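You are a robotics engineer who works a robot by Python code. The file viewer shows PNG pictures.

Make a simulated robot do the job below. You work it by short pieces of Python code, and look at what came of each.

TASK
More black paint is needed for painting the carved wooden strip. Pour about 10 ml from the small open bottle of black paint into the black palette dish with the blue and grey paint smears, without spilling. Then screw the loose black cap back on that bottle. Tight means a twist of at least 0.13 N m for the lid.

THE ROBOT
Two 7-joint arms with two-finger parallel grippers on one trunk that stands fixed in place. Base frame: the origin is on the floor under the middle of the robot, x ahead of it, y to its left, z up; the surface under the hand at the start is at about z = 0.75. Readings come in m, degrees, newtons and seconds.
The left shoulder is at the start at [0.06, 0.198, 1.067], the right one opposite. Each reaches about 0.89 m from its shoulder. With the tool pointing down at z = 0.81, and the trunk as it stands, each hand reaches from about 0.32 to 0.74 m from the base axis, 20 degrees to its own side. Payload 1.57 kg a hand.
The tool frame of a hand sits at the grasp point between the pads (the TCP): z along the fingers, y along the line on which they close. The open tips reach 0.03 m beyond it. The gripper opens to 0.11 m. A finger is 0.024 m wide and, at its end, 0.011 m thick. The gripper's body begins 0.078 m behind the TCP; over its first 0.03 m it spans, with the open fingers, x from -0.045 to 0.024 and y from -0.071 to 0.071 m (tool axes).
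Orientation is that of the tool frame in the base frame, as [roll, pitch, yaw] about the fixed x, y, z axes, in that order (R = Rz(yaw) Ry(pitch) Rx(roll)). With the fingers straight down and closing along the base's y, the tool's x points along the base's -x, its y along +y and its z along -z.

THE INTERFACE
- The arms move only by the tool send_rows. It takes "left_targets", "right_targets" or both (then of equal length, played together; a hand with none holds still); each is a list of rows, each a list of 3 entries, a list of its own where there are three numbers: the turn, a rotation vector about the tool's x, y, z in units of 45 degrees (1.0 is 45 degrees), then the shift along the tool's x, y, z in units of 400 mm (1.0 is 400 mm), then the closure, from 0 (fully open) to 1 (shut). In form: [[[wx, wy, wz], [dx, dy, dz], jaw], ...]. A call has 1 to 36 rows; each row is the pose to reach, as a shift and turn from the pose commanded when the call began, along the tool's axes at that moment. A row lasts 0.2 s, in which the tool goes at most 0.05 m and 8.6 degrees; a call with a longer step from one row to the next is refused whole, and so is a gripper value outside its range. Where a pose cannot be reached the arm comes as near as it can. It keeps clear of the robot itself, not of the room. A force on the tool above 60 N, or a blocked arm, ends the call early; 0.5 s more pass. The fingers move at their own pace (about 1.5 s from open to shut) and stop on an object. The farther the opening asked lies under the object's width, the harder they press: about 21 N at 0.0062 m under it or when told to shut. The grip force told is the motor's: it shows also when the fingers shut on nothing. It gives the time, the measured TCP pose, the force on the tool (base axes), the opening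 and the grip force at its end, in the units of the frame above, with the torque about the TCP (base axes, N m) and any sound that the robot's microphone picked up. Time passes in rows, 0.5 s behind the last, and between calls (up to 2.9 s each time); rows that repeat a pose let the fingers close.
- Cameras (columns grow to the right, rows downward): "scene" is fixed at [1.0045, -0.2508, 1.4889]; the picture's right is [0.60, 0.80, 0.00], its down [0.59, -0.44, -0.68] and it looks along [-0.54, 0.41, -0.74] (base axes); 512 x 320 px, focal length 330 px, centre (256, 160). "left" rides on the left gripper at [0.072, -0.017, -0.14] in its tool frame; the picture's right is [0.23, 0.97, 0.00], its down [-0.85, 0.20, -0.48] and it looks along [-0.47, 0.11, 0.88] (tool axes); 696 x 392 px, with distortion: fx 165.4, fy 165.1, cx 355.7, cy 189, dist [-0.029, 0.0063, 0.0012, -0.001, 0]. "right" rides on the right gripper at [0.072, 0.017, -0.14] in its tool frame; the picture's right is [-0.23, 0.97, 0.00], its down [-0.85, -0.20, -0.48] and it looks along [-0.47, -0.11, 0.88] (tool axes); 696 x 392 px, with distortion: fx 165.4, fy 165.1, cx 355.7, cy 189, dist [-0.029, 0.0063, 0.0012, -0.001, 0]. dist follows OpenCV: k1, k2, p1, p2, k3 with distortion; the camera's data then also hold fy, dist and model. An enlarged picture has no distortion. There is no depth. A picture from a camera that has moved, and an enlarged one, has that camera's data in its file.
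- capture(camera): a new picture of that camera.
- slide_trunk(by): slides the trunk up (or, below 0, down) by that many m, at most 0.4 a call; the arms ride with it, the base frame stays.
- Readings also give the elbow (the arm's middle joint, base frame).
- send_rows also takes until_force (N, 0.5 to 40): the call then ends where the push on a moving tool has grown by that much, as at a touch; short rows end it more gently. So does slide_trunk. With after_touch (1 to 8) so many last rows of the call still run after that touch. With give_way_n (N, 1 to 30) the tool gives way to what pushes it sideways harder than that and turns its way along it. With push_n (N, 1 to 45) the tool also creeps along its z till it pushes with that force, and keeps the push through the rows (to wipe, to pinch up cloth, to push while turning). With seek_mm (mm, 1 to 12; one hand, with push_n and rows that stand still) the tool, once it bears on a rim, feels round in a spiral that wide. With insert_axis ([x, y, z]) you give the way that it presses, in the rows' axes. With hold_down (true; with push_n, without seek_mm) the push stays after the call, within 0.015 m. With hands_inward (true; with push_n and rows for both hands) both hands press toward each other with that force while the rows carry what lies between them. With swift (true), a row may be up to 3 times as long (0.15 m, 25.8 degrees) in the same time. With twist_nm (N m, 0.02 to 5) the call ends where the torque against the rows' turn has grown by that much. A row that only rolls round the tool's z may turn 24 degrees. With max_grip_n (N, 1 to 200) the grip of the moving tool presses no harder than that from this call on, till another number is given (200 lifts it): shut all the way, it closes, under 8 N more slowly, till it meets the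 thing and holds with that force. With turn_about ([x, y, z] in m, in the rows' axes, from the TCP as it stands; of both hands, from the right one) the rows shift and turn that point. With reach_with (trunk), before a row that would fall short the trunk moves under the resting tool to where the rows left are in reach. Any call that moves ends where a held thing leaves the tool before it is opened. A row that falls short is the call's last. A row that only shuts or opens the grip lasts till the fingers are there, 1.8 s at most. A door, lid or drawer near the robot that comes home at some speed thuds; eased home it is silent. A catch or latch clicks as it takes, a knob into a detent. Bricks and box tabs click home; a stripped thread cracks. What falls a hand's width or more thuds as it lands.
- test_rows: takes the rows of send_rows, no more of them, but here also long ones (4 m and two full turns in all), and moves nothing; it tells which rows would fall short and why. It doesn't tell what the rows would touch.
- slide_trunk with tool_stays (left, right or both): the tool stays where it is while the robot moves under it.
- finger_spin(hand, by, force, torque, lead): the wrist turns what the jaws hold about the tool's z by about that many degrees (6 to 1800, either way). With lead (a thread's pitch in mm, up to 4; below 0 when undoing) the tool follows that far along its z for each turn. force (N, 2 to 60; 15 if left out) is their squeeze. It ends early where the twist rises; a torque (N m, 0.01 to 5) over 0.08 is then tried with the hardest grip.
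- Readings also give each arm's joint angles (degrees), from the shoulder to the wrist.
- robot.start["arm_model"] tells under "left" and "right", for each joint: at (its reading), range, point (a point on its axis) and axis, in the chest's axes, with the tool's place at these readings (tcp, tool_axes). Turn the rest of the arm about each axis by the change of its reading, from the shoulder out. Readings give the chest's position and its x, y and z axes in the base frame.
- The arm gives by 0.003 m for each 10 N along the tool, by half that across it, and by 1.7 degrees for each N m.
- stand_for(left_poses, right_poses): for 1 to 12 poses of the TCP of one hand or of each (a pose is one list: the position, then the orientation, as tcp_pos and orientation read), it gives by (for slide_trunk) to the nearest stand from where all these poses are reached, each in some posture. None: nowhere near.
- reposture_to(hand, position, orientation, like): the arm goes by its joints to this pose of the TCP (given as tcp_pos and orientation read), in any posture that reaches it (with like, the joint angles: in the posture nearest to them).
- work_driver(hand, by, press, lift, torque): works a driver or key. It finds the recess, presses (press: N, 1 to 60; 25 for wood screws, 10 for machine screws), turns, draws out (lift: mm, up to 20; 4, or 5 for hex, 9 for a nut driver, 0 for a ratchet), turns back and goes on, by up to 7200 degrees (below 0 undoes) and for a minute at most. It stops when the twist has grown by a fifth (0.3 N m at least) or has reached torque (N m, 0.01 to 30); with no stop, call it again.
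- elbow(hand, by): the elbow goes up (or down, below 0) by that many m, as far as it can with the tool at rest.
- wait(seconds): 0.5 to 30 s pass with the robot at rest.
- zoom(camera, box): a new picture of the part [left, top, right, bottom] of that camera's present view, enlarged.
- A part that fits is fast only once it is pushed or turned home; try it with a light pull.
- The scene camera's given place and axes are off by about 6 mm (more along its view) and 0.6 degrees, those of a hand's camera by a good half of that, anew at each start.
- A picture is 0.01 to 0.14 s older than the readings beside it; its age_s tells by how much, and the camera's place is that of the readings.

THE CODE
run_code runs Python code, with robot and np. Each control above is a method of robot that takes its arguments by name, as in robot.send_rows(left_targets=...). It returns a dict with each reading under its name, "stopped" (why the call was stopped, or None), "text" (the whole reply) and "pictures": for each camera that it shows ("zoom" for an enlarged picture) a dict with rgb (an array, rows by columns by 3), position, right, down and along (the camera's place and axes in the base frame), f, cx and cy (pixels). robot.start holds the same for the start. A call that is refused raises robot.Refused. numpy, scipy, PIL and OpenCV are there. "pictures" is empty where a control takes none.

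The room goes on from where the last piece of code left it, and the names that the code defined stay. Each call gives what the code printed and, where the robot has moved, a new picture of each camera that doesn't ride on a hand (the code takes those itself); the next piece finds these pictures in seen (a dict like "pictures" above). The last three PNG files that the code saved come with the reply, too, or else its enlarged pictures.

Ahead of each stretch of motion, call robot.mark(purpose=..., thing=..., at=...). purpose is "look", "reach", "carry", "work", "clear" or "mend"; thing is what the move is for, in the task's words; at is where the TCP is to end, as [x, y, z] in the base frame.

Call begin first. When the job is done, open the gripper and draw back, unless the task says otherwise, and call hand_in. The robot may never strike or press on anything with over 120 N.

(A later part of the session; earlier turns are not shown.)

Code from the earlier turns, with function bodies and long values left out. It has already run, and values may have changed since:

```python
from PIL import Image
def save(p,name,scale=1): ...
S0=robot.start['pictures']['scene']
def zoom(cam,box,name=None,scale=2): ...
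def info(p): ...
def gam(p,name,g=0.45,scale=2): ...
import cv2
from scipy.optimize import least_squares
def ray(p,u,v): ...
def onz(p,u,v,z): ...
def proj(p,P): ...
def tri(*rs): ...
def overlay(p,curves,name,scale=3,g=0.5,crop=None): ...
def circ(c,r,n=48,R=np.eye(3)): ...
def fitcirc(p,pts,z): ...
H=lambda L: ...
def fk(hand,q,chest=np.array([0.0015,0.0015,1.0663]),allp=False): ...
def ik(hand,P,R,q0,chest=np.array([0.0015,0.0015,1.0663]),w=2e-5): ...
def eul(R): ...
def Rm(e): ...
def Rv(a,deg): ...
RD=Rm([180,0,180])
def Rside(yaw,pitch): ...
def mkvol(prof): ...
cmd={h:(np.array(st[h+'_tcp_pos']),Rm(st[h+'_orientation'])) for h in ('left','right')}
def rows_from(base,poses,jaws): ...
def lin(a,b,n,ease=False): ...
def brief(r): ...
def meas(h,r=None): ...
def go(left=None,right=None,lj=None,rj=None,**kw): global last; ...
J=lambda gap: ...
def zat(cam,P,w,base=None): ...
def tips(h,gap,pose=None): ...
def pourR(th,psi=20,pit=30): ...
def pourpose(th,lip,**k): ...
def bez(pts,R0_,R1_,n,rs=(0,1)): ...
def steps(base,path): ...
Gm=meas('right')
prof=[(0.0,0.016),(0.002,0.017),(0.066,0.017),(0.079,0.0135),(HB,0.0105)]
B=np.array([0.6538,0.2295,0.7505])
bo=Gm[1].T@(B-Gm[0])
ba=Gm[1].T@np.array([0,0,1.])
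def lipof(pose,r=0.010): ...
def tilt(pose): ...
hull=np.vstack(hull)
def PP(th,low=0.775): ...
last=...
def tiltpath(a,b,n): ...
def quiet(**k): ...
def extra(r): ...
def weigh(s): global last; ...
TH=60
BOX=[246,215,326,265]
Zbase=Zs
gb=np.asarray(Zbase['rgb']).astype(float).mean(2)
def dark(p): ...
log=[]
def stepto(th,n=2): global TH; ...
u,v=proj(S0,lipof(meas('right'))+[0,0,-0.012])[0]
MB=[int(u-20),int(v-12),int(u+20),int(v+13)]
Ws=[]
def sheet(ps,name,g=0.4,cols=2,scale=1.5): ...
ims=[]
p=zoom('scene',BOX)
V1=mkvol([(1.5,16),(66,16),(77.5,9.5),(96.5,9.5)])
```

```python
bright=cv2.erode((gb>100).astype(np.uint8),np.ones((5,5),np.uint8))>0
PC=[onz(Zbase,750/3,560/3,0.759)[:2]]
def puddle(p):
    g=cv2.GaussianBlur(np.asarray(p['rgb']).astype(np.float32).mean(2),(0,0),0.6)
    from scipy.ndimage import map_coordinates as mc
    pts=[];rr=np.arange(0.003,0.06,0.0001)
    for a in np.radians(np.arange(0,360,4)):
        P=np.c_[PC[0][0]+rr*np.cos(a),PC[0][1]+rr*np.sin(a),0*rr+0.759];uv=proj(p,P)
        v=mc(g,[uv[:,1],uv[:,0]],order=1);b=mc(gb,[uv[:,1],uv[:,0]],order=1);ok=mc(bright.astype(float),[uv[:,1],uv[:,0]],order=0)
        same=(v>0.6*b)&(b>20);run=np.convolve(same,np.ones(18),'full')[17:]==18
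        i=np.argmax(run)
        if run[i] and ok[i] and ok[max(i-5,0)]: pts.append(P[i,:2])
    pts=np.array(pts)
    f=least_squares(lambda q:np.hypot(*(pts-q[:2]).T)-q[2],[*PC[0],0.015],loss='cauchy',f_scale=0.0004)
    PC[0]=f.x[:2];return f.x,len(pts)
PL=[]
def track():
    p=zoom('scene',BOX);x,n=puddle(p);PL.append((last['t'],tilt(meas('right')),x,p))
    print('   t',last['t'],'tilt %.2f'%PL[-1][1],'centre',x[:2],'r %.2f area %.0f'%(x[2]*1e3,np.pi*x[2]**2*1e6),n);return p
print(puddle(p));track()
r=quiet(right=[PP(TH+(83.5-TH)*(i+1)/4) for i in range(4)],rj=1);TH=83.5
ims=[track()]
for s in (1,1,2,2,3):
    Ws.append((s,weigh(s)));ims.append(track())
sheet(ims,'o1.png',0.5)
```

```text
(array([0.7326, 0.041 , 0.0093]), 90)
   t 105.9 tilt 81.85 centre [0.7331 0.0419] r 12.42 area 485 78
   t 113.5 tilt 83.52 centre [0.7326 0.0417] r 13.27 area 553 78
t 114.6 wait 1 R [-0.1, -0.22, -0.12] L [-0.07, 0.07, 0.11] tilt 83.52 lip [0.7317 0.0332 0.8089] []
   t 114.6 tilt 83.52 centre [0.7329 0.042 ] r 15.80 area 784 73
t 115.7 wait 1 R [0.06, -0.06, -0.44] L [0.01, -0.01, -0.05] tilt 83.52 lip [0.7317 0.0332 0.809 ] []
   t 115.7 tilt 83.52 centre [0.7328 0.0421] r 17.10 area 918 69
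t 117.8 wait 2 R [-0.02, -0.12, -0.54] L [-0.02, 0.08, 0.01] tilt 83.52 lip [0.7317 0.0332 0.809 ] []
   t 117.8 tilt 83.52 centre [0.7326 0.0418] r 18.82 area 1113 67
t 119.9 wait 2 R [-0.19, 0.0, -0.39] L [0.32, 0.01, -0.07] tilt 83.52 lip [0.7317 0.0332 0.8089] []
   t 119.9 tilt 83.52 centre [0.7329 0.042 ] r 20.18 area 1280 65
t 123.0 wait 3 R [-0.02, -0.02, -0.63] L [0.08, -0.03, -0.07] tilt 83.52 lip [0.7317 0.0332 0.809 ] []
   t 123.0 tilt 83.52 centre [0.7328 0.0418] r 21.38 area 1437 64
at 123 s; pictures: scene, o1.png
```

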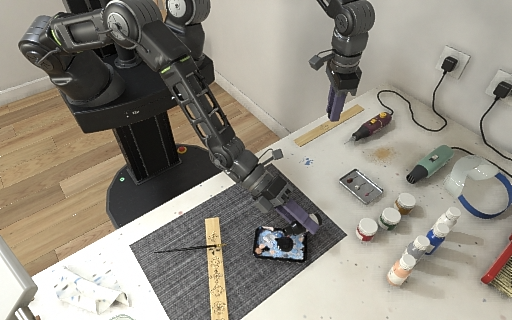

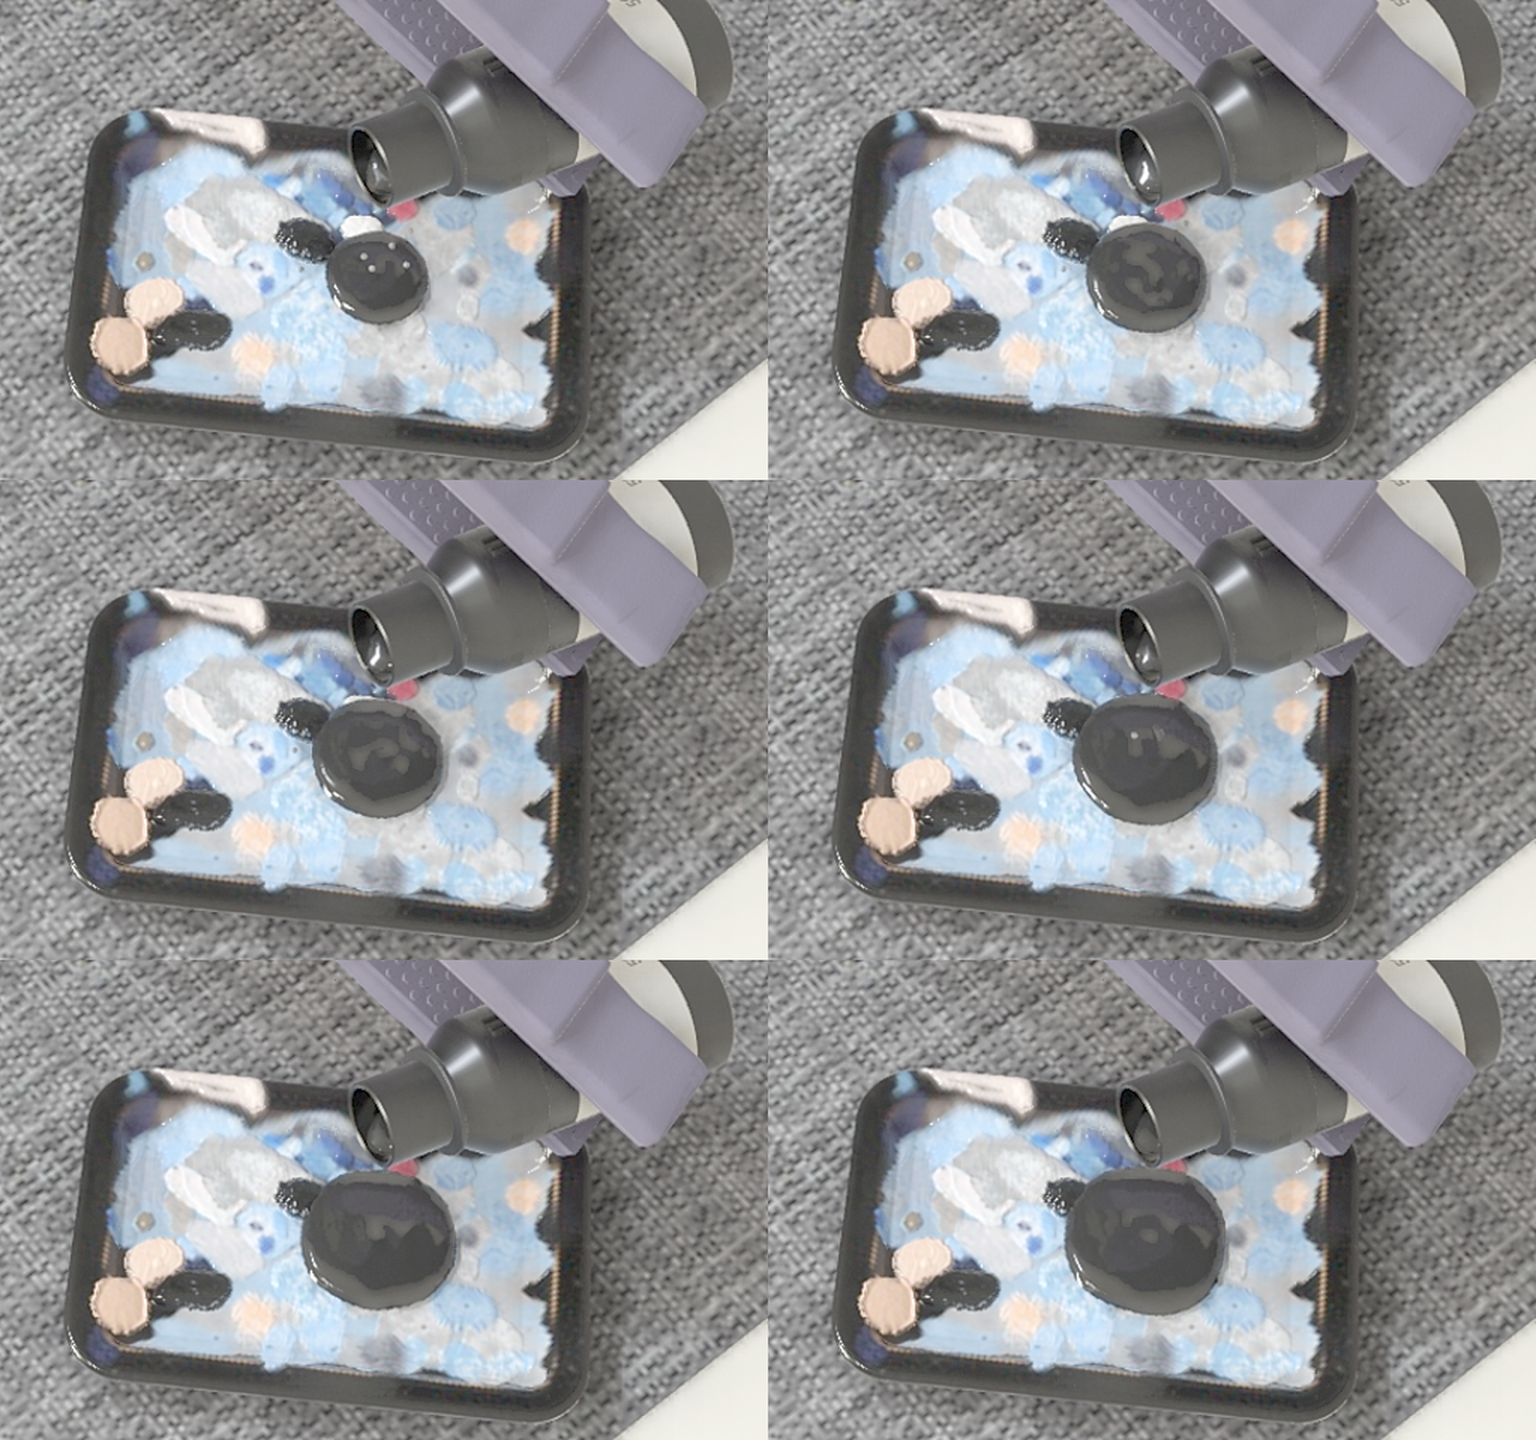

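```python
track()
r=quiet(right=[PP(TH+(84.8-TH)*(i+1)/4) for i in range(4)],rj=1);TH=84.8
ims=[track()]
A=lambda:np.pi*PL[-1][2][2]**2*1e6
for i in range(12):
    if A()>2260: break
    Ws.append((1,weigh(1)));ims.append(track())
r=quiet(right=[PP(a) for a in (82,77,71,65,60,57,55)],rj=1);TH=55;print(r['stopped'],extra(r))
ims.append(track())
gam(ims[-1],'o1.png',0.5,3)
Rc=robot.capture(camera='right')['pictures']['right']
Zrp=zat('right',[0.733,0.042,0.76],130,Rc);gam(Zrp,'o3.png',0.5);print(info(Zrp))
```

```text
t 123.0 tilt 83.52 centre [0.7331 0.0422] r 21.51 area 1453 65
   t 127.3 tilt 85.14 centre [0.7326 0.0417] r 21.97 area 1516 65
t 128.4 wait 1 R [0.26, 0.13, -0.53] L [0.22, -0.09, -0.06] tilt 85.14 lip [0.7311 0.0327 0.8071] []
   t 128.4 tilt 85.14 centre [0.7332 0.0418] r 23.09 area 1674 63
t 129.5 wait 1 R [-0.18, -0.14, -0.69] L [0.09, -0.05, -0.15] tilt 85.14 lip [0.7311 0.0327 0.8071] []
   t 129.5 tilt 85.14 centre [0.7335 0.0418] r 23.66 area 1758 65
t 130.6 wait 1 R [-0.13, -0.13, -0.47] L [0.12, 0.02, -0.13] tilt 85.14 lip [0.7311 0.0327 0.8071] []
   t 130.6 tilt 85.14 centre [0.7337 0.0414] r 23.93 area 1800 63
t 131.8 wait 1 R [0.16, -0.17, -0.39] L [0.36, -0.18, -0.19] tilt 85.14 lip [0.7312 0.0326 0.8071] []
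   t 131.8 tilt 85.14 centre [0.7327 0.0425] r 25.44 area 2033 67
t 132.9 wait 1 R [-0.02, 0.13, -0.26] L [-0.09, 0.07, -0.15] tilt 85.14 lip [0.7312 0.0326 0.8071] []
   t 132.9 tilt 85.14 centre [0.7332 0.0416] r 25.33 area 2015 65
t 134.0 wait 1 R [-0.08, -0.11, -0.38] L [-0.23, -0.14, -0.11] tilt 85.14 lip [0.7311 0.0327 0.8071] []
   t 134.0 tilt 85.14 centre [0.7334 0.0417] r 25.45 area 2035 67
t 135.1 wait 1 R [-0.14, 0.22, -0.38] L [0.0, 0.14, 0.02] tilt 85.05 lip [0.7312 0.0327 0.8072] []
   t 135.1 tilt 85.05 centre [0.7327 0.042 ] r 26.16 area 2150 68
t 136.2 wait 1 R [0.15, -0.06, -0.59] L [-0.02, -0.04, -0.01] tilt 85.09 lip [0.7312 0.0326 0.8072] []
   t 136.2 tilt 85.09 centre [0.7332 0.0421] r 25.86 area 2101 66
t 137.3 wait 1 R [-0.02, -0.08, -0.48] L [-0.12, 0.09, 0.05] tilt 85.09 lip [0.7311 0.0326 0.8072] []
   t 137.3 tilt 85.09 centre [0.7334 0.0421] r 26.01 area 2126 64
t 138.5 wait 1 R [-0.01, -0.46, -0.49] L [0.15, 0.01, -0.19] tilt 85.09 lip [0.7311 0.0327 0.8072] []
   t 138.5 tilt 85.09 centre [0.7334 0.0423] r 26.36 area 2183 64
t 139.6 wait 1 R [0.05, -0.19, -0.31] L [-0.13, 0.21, -0.24] tilt 85.09 lip [0.7311 0.0327 0.8072] []
   t 139.6 tilt 85.09 centre [0.7327 0.0424] r 27.09 area 2305 63
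None []
   t 141.7 tilt 54.83 centre [0.7324 0.0421] r 27.12 area 2310 61
{'position': [0.5766, 0.1044, 0.8707], 'right': [0.3843, 0.3687, 0.8464], 'down': [-0.0106, -0.915, 0.4034], 'along': [0.9232, -0.164, -0.3477], 'f': 869.5, 'cx': 607.3, 'cy': 144.6, 'age_s': 0.071}
at 143 s; pictures: scene, o1.png, o3.png
```

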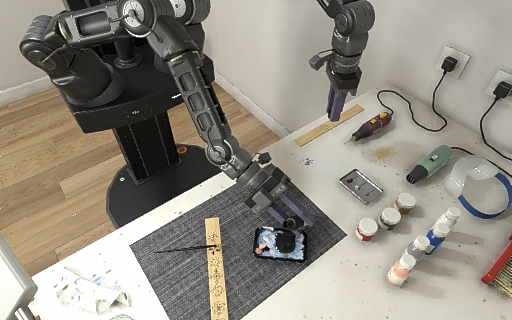

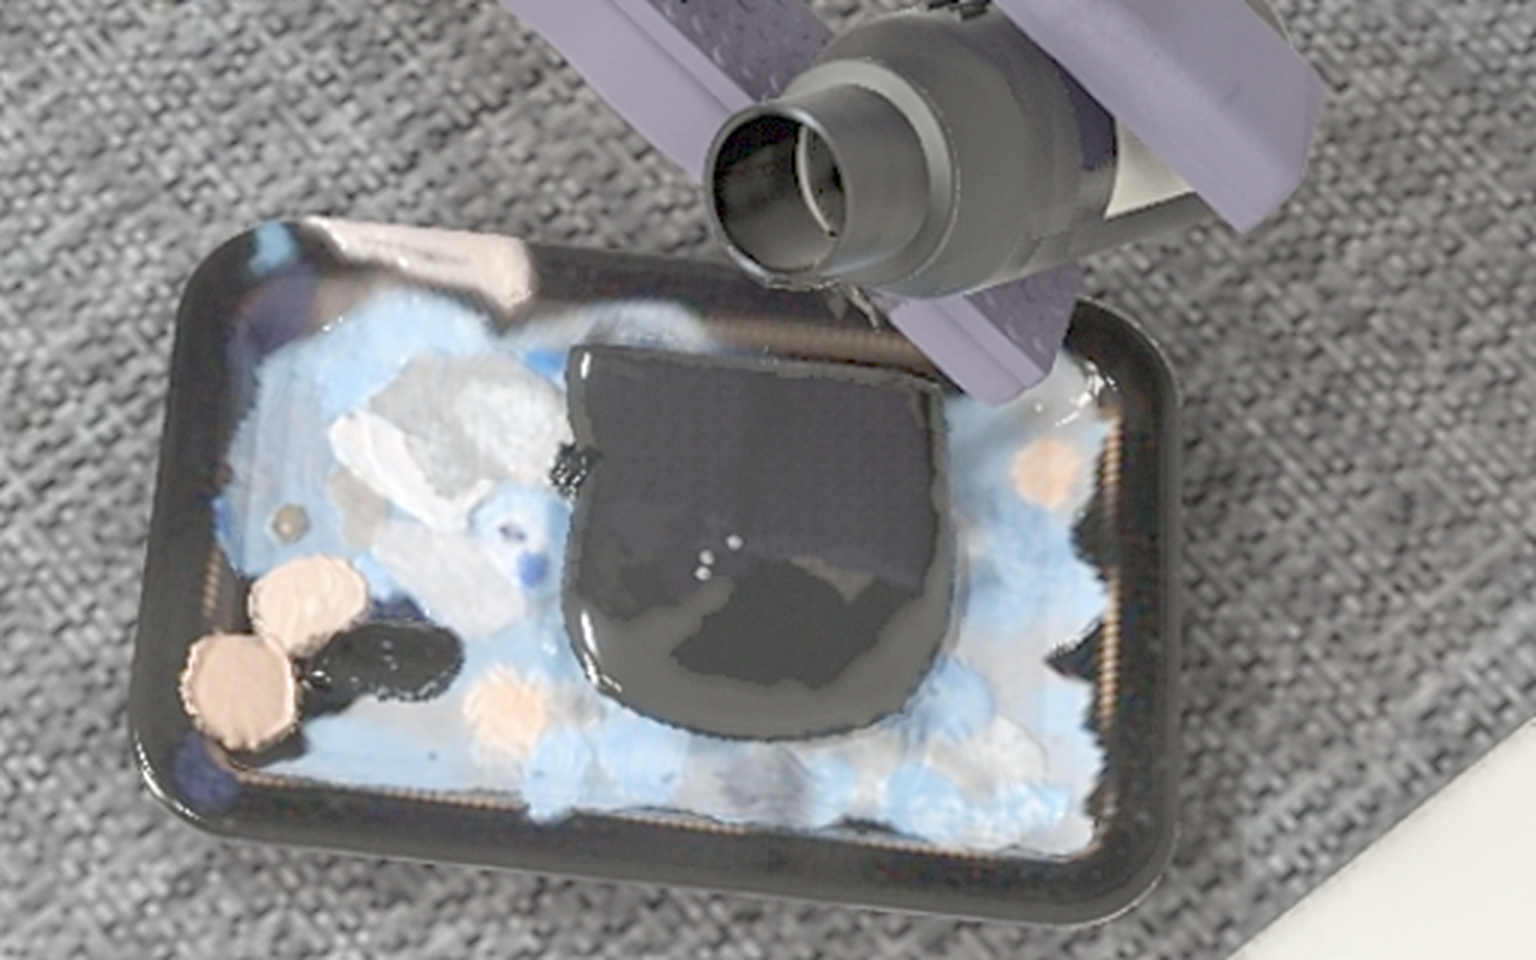

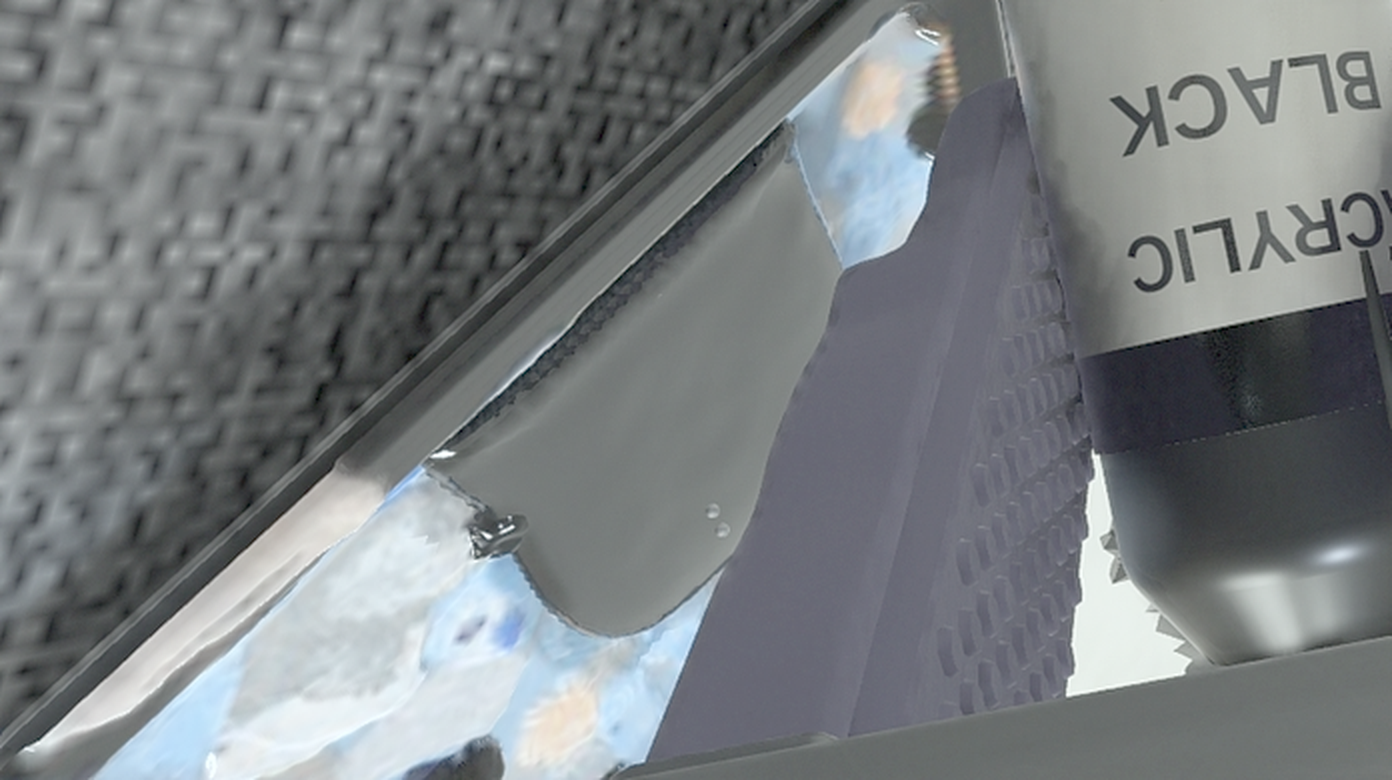

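```python
from scipy import ndimage as ndi
def area_mask(p,show=None):
    a=np.asarray(p['rgb']).astype(np.float32);b=np.asarray(Zbase['rgb']).astype(np.float32)
    g=a.mean(2);mx=a.max(2)
    m=(mx<0.62*b.max(2))&(b.max(2)>60)|((b.max(2)<=60))
    roi=np.zeros(m.shape,np.uint8);cv2.fillPoly(roi,[np.array([(150,112),(190,115),(315,126),(345,132),(345,262),(160,255),(160,200)])],1)
    m&=roi>0
    m=ndi.binary_opening(ndi.binary_fill_holes(m),iterations=3)
    lab,_=ndi.label(m);m=lab==lab[187,250]
    m=ndi.binary_opening(m,structure=cv2.getStructuringElement(2,(15,15)))
    vs,us=np.nonzero(m)
    d=np.array(p['along'])+((us+.5-p['cx'])/p['f'])[:,None]*np.array(p['right'])+((vs+.5-p['cy'])/p['f'])[:,None]*np.array(p['down'])
    h=p['position'][2]-0.759
    return float(np.sum(h*h/np.abs(d[:,2])**3)/p['f']**2*1e6),m
for t,th,x,p in PL: print(t,round(th,2),round(np.pi*x[2]**2*1e6),round(area_mask(p)[0]))
Wa=weigh(30)
p=zoom('scene',BOX);print('area',area_mask(p)[0]);gam(p,'o1.png',0.5,3)
sheet([PL[i][3] for i in (7,9,11,13,15,19)],'o2.png',0.5)
Rc=robot.capture(camera='right')['pictures']['right']
Zr=zat('right',meas('right')[0]+[0,-0.02,-0.01],200,Rc);gam(Zr,'o3.png',0.5)
```

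```text
105.9 81.85 485 579
113.5 83.52 553 652
114.6 83.52 784 858
115.7 83.52 918 977
117.8 83.52 1113 1142
119.9 83.52 1280 1358
123.0 83.52 1437 1503
123.0 83.52 1453 1542
127.3 85.14 1516 1621
128.4 85.14 1674 1740
129.5 85.14 1758 1878
130.6 85.14 1800 1911
131.8 85.14 2033 2065
132.9 85.14 2015 2089
134.0 85.14 2035 2180
135.1 85.05 2150 2208
136.2 85.09 2101 2279
137.3 85.09 2126 2345
138.5 85.09 2183 2409
139.6 85.09 2305 2454
141.7 54.83 2310 2520
t 175.5 wait 30 R [0.0, -0.02, -0.47] L [0.04, -0.04, 0.07] tilt 54.93 lip [0.73   0.0329 0.8364] []
area 2252.8484854733215
at 176 s; pictures: scene, o1.png, o2.png, o3.png
```

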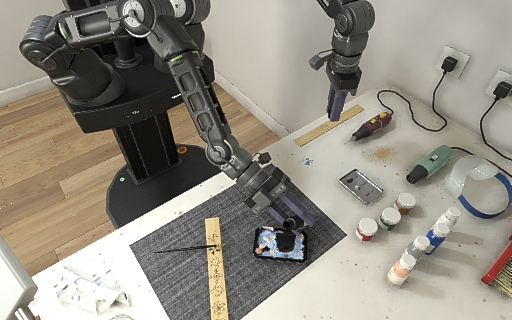

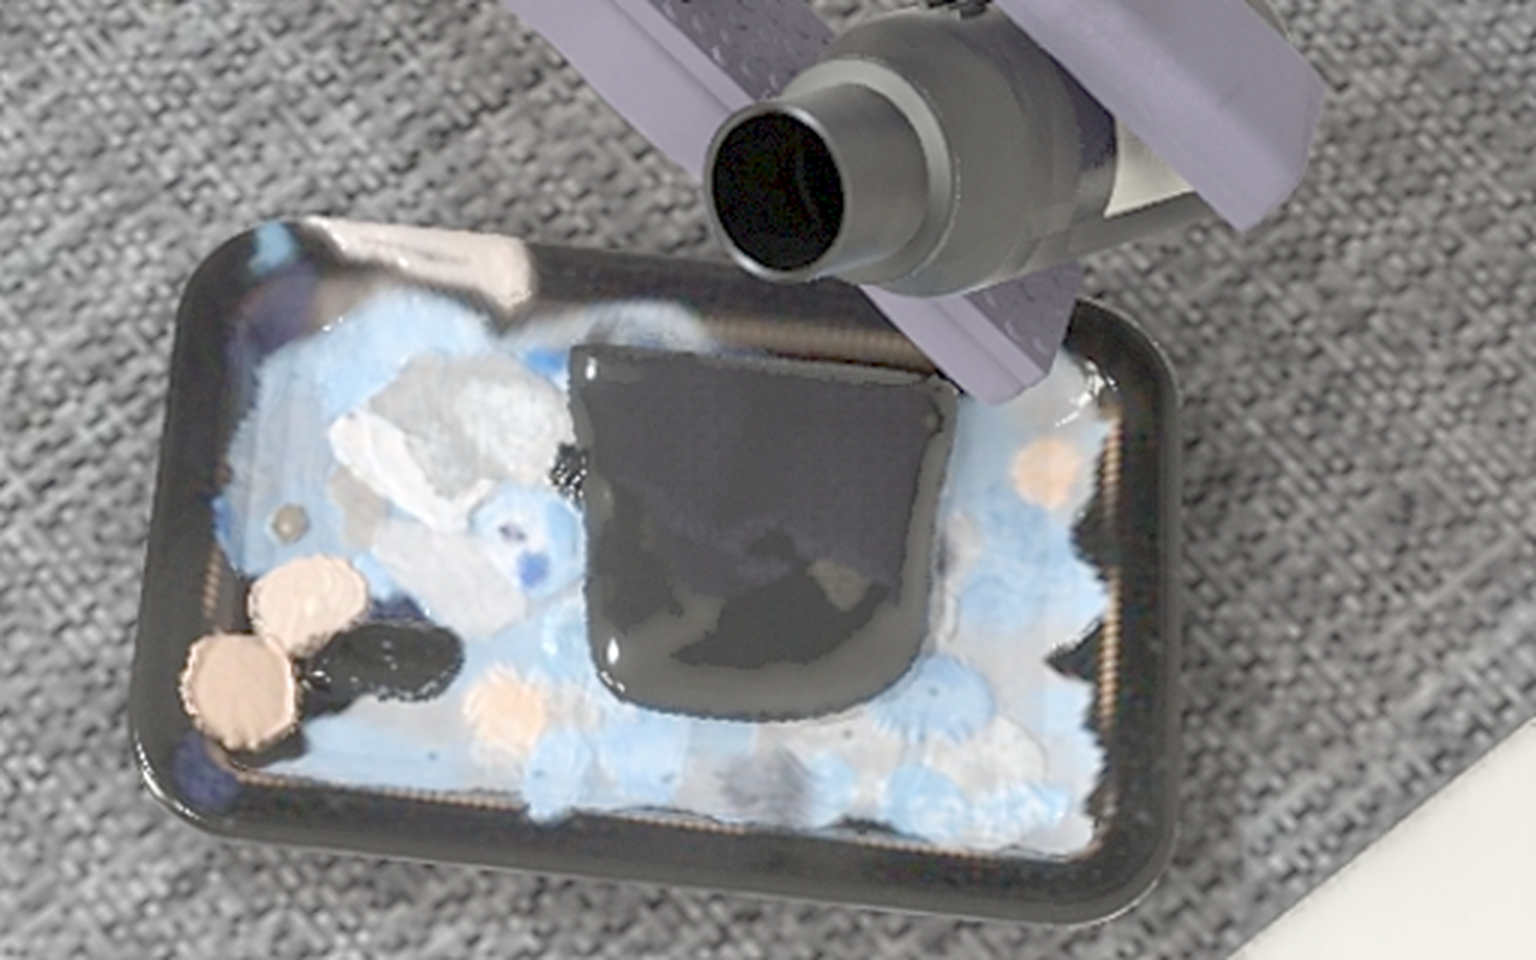

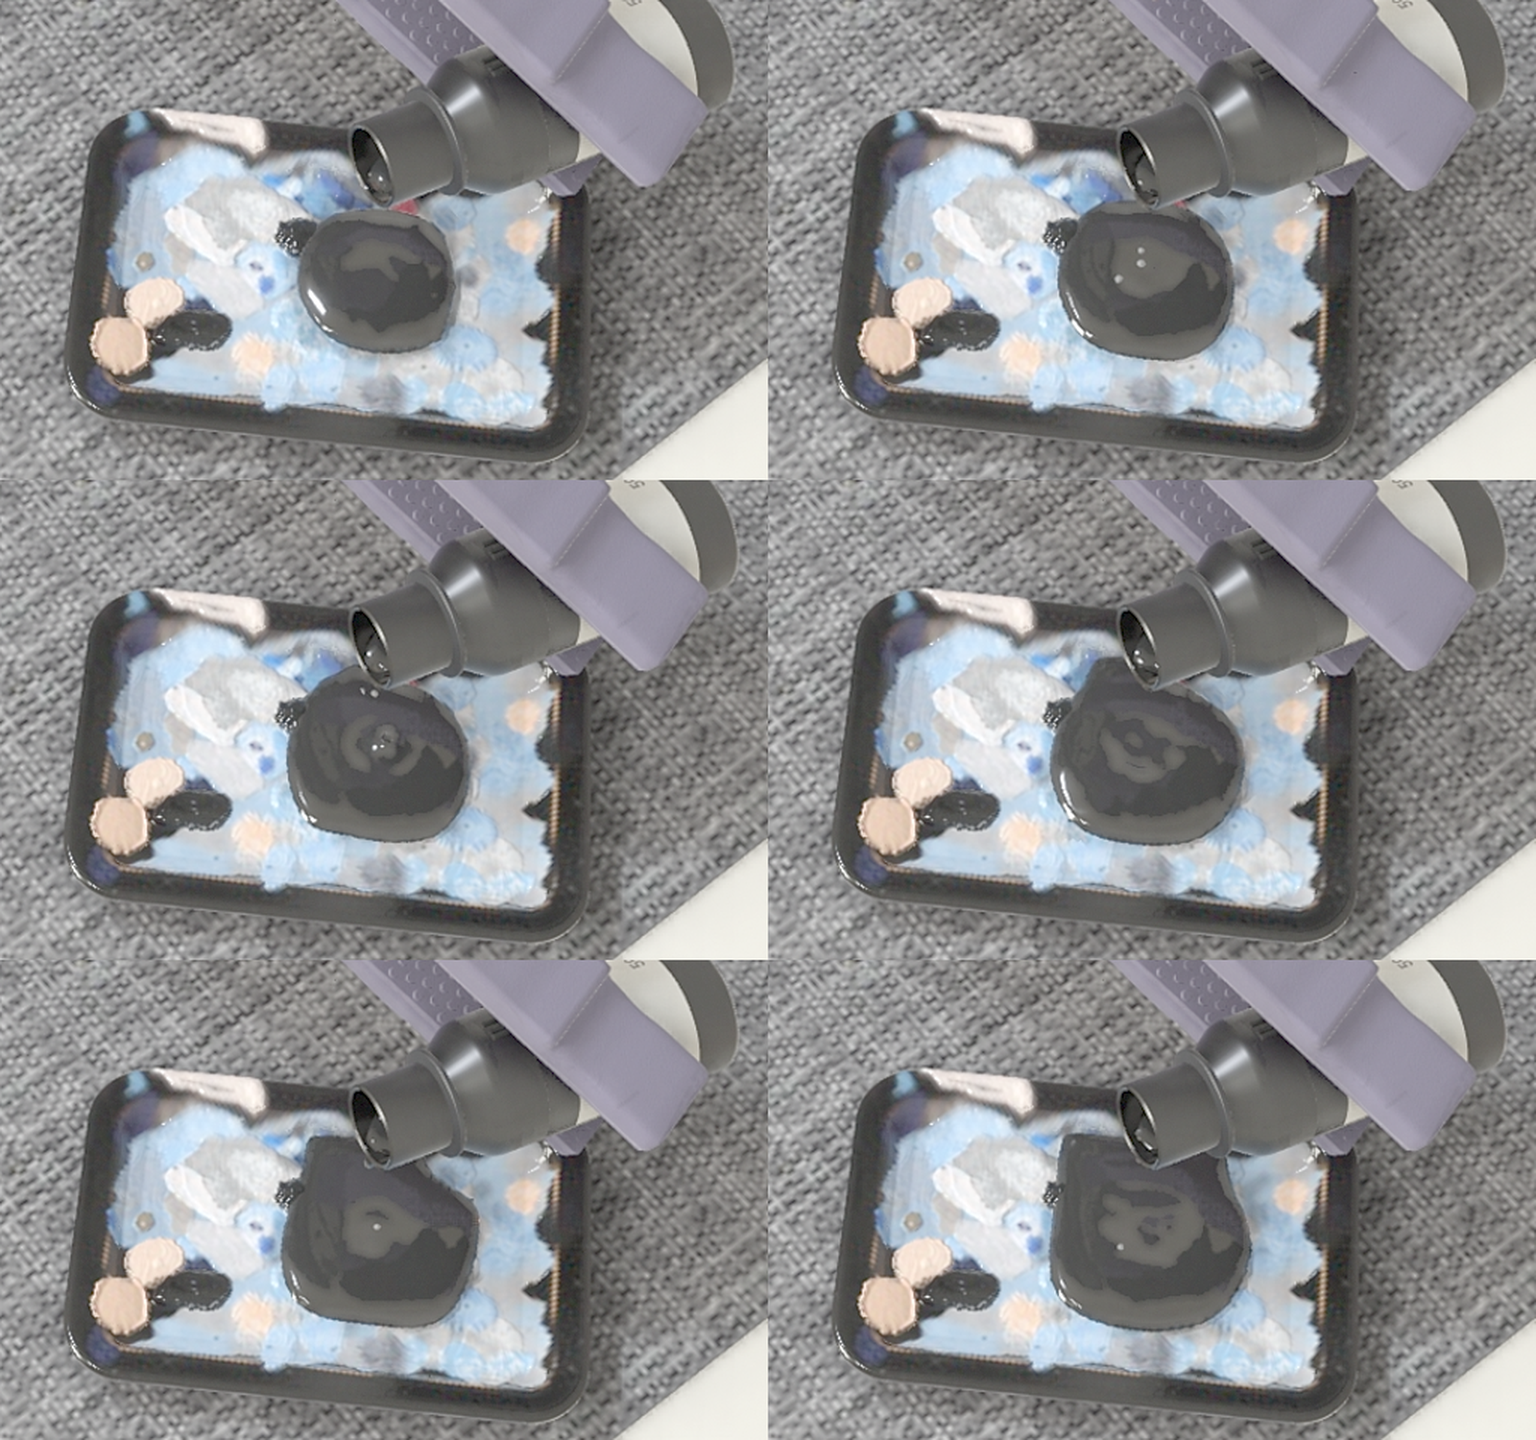

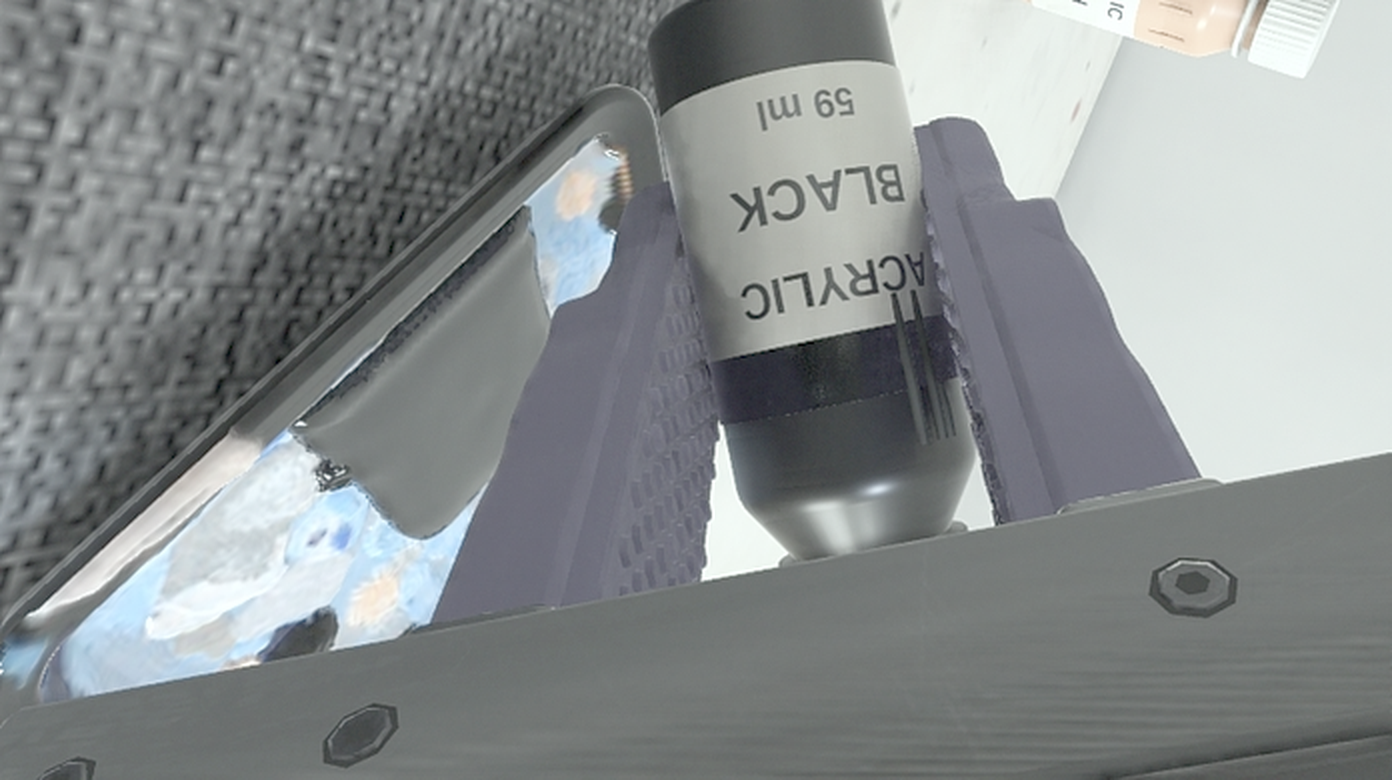

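```python
pe=PL[-1][3]
for a in ((706,557),(703,573),(734,541)):
    for b in ((713,511),(723,530)):
        print(a,b,tri(ray(pe,a[0]/3,a[1]/3),ray(Zrp,b[0]/2,b[1]/2)))
print('floor',tri(ray(pe,513/3,531/3),ray(Zrp,470/2,630/2)),tri(ray(pe,532/3,569/3),ray(Zrp,508/2,632/2)),tri(ray(pe,506/3,708/3),ray(Zrp,560/2,717/2)))
cmd['right']=meas('right');p0=cmd['right'][0]
up=(Gm[0]+[0,0,0.006],Gm[1])
path=bez([p0,p0+[-0.01,0.02,0.03],up[0]+[0,0,0.06],up[0]],cmd['right'][1],up[1],20,(0,0.72))
print(steps(cmd['right'],path),[round(tilt(p)) for p in path],[round((p[0]+hull@p[1].T)[:,2].min(),3) for p in path])
print(robot.test_rows(right_targets=rows_from(cmd['right'],path,1))['text'])
cmd['left']=meas('left')
for rot in (110,125):
    e=(np.array([*B[:2],0.893]),Rv([0,0,1],rot)@RD)
    lp=lin(cmd['left'],e,10)+[(np.array([*B[:2],0.865]),Rv([0,0,1],rot-a)@RD) for a in range(0,321,20)]
    print(rot,robot.test_rows(left_targets=rows_from(cmd['left'],lp,1))['text'])
```

```text
(706, 557) (713, 511) (array([0.7319, 0.0317, 0.7678]), [np.float64(0.0013561491967276705), np.float64(0.0013561491967276718)])
(706, 557) (723, 530) (array([0.7325, 0.0306, 0.7697]), [np.float64(0.001766585261486177), np.float64(0.0017665852614861515)])
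(703, 573) (713, 511) (array([0.7332, 0.0308, 0.7668]), [np.float64(0.0009945752552175447), np.float64(0.000994575255217522)])
(703, 573) (723, 530) (array([0.7337, 0.0296, 0.7687]), [np.float64(0.0014097807988885072), np.float64(0.0014097807988885565)])
(734, 541) (713, 511) (array([0.7319, 0.0339, 0.7688]), [np.float64(0.0032547463627782863), np.float64(0.003254746362778326)])
(734, 541) (723, 530) (array([0.7324, 0.0327, 0.7707]), [np.float64(0.0036573390688203417), np.float64(0.0036573390688203994)])
floor (array([0.711 , 0.0175, 0.7596]), [np.float64(0.001768734825530775), np.float64(0.0017687348255308129)]) (array([0.7166, 0.0161, 0.7596]), [np.float64(0.0017707014571535533), np.float64(0.001770701457153562)]) (array([0.7296, 0.0019, 0.7595]), [np.float64(0.001360549394759895), np.float64(0.0013605493947600434)])
(np.float64(0.0133), np.float64(7.22)) [54, 52, 49, 46, 42, 38, 33, 28, 23, 17, 12, 6, 1, 0, 0, 0, 0, 0, 0, 0] [np.float64(0.776), np.float64(0.78), np.float64(0.783), np.float64(0.786), np.float64(0.788), np.float64(0.79), np.float64(0.792), np.float64(0.794), np.float64(0.795), np.float64(0.795), np.float64(0.795), np.float64(0.795), np.float64(0.793), np.float64(0.789), np.float64(0.784), np.float64(0.778), np.float64(0.771), np.float64(0.765), np.float64(0.76), np.float64(0.756)]
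every row is in reach
110 left hand would fall short: row 23, 24, 25 (row 23: the arm would meet the other arm; short by 0.0 m and 32.0 degrees; another posture of the arm reaches the last pose; with reach_with the robot looks for a place from which the rows are in reach)
125 left hand would fall short: row 24, 25 (row 24: the arm would meet the other arm; short by 0.0 m and 27.0 degrees; another posture of the arm reaches the last pose; with reach_with the robot looks for a place from which the rows are in reach)
at 176 s; pictures: scene
```

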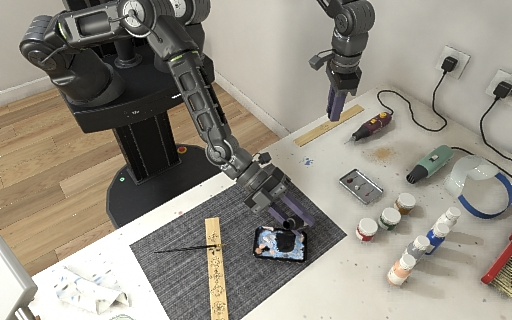

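```python
print('wall contact',tri(ray(pe,572/3,347/3),ray(Zrp,425/2,463/2)),tri(ray(pe,942/3,382/3),ray(Zrp,790/2,122/2)))
def testcap(rot,Gr=Gm,Bxy=B[:2],turn=320):
    rp=[path[4],path[9],path[14],Gr]
    e=(np.array([*Bxy,0.893]),Rv([0,0,1],rot)@RD)
    lp=[cmd['left']]*4+lin(cmd['left'],e,6)+[(np.array([*Bxy,0.864]),Rv([0,0,1],rot-a)@RD) for a in range(0,turn+1,20)]
    rp=rp+[Gr]*(len(lp)-4)
    L=rows_from(cmd['left'],lp,1)
    # keep the turn continuous past 180 degrees
    for i in range(1,len(L)):
        v=np.array(L[i][0]);n=np.linalg.norm(v)
        if n>1e-6:
            alt=v*(n-8)/n
            if np.linalg.norm(alt-L[i-1][0])<np.linalg.norm(v-L[i-1][0]): L[i][0]=alt.tolist()
    return robot.test_rows(left_targets=L,right_targets=rows_from(cmd['right'],rp,1))['text']
print(testcap(125))
```

```text
wall contact (array([0.6959, 0.0391, 0.7615]), [np.float64(0.0019203177264222398), np.float64(0.0019203177264223417)]) (array([0.7293, 0.0747, 0.7621]), [np.float64(0.0008281107011285224), np.float64(0.0008281107011284522)])
every row is in reach
at 176 s; pictures: scene
```

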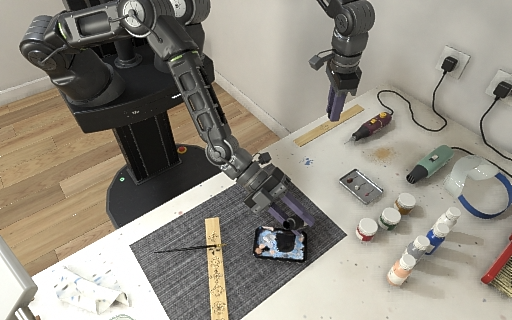

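```python
robot.mark(purpose='carry',thing='small open bottle of black paint',at=Gm[0].round(4).tolist())
r=quiet(right=path,rj=1);print(r['stopped'],extra(r),meas('right')[0],tilt(meas('right')))
cmd['right']=meas('right')
dn=(Gm[0]+[0,0,-0.003],Gm[1])
r=go(right=lin(cmd['right'],dn,7),rj=1,until_force=2.5)
Gp=meas('right');Bn=Gp[0]+Gp[1]@bo;print('base',Bn,'axis',Gp[1]@ba)
Zr=zat('right',B+[0,0,0.04],180);gam(Zr,'o1.png',0.5)
Zs2=zat('scene',B+[0,0,0.05],64);overlay(Zs2,[circ(Bn+[0,0,h],r_) for h,r_ in prof[-1:]],'o2.png',3,0.5)
Zl2=zat('left',B+[0,0,0.05],116);overlay(Zl2,[circ(Bn+[0,0,h],r_) for h,r_ in prof[-1:]],'o3.png',2,0.5)
```

```text
None [] [0.6504 0.2243 0.8006] 0.22387731841253972
t: 182.1
left_tcp_pos: [0.5657, 0.3436, 0.9245]
left_orientation: [179.9, 0.0, -120.3]
left_wrist_force: [0.9, 0.0, -0.5]
left_wrist_torque: [-0.02, -0.03, 0.01]
left_finger_gap: 0.026
left_grasp_force: 20.9
left_joint angles: [27.4, 33.1, 23.5, 81.8, -35.4, 68.5, 65.7]
left_elbow: [0.2407, 0.3535, 1.2651]
right_tcp_pos: [0.6491, 0.2257, 0.7937]
right_orientation: [179.3, 60.1, -145.2]
right_wrist_force: [0.3, 0.4, 1.3]
right_wrist_torque: [-0.01, 0.03, -0.01]
right_finger_gap: 0.0329
right_grasp_force: 14.1
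right_joint angles: [-69.2, 97.8, -57.8, 81.5, -19.8, -31.7, 69.1]
right_elbow: [0.1982, 0.0778, 1.1035]
right joints allow a turn about the tool's z of: [300.0, -40.0]
trunk travel left (down, up): [-0.515, 0.075]
chest position: [0.0017, 0.002, 1.0675]
chest axes: [[1.0, 0.0, -0.0019], [0.0, 1.0, -0.0016], [0.0019, 0.0016, 1.0]]
stopped in row 7 (right hand): the force on the tool changed by as much as was asked; the commanded pose now lies on the row's line, as far along as the tool got
base [0.6537 0.2299 0.7499] axis [ 0.0002 -0.0063  1.    ]
at 182 s; pictures: scene, o1.png, o2.png, o3.png
```

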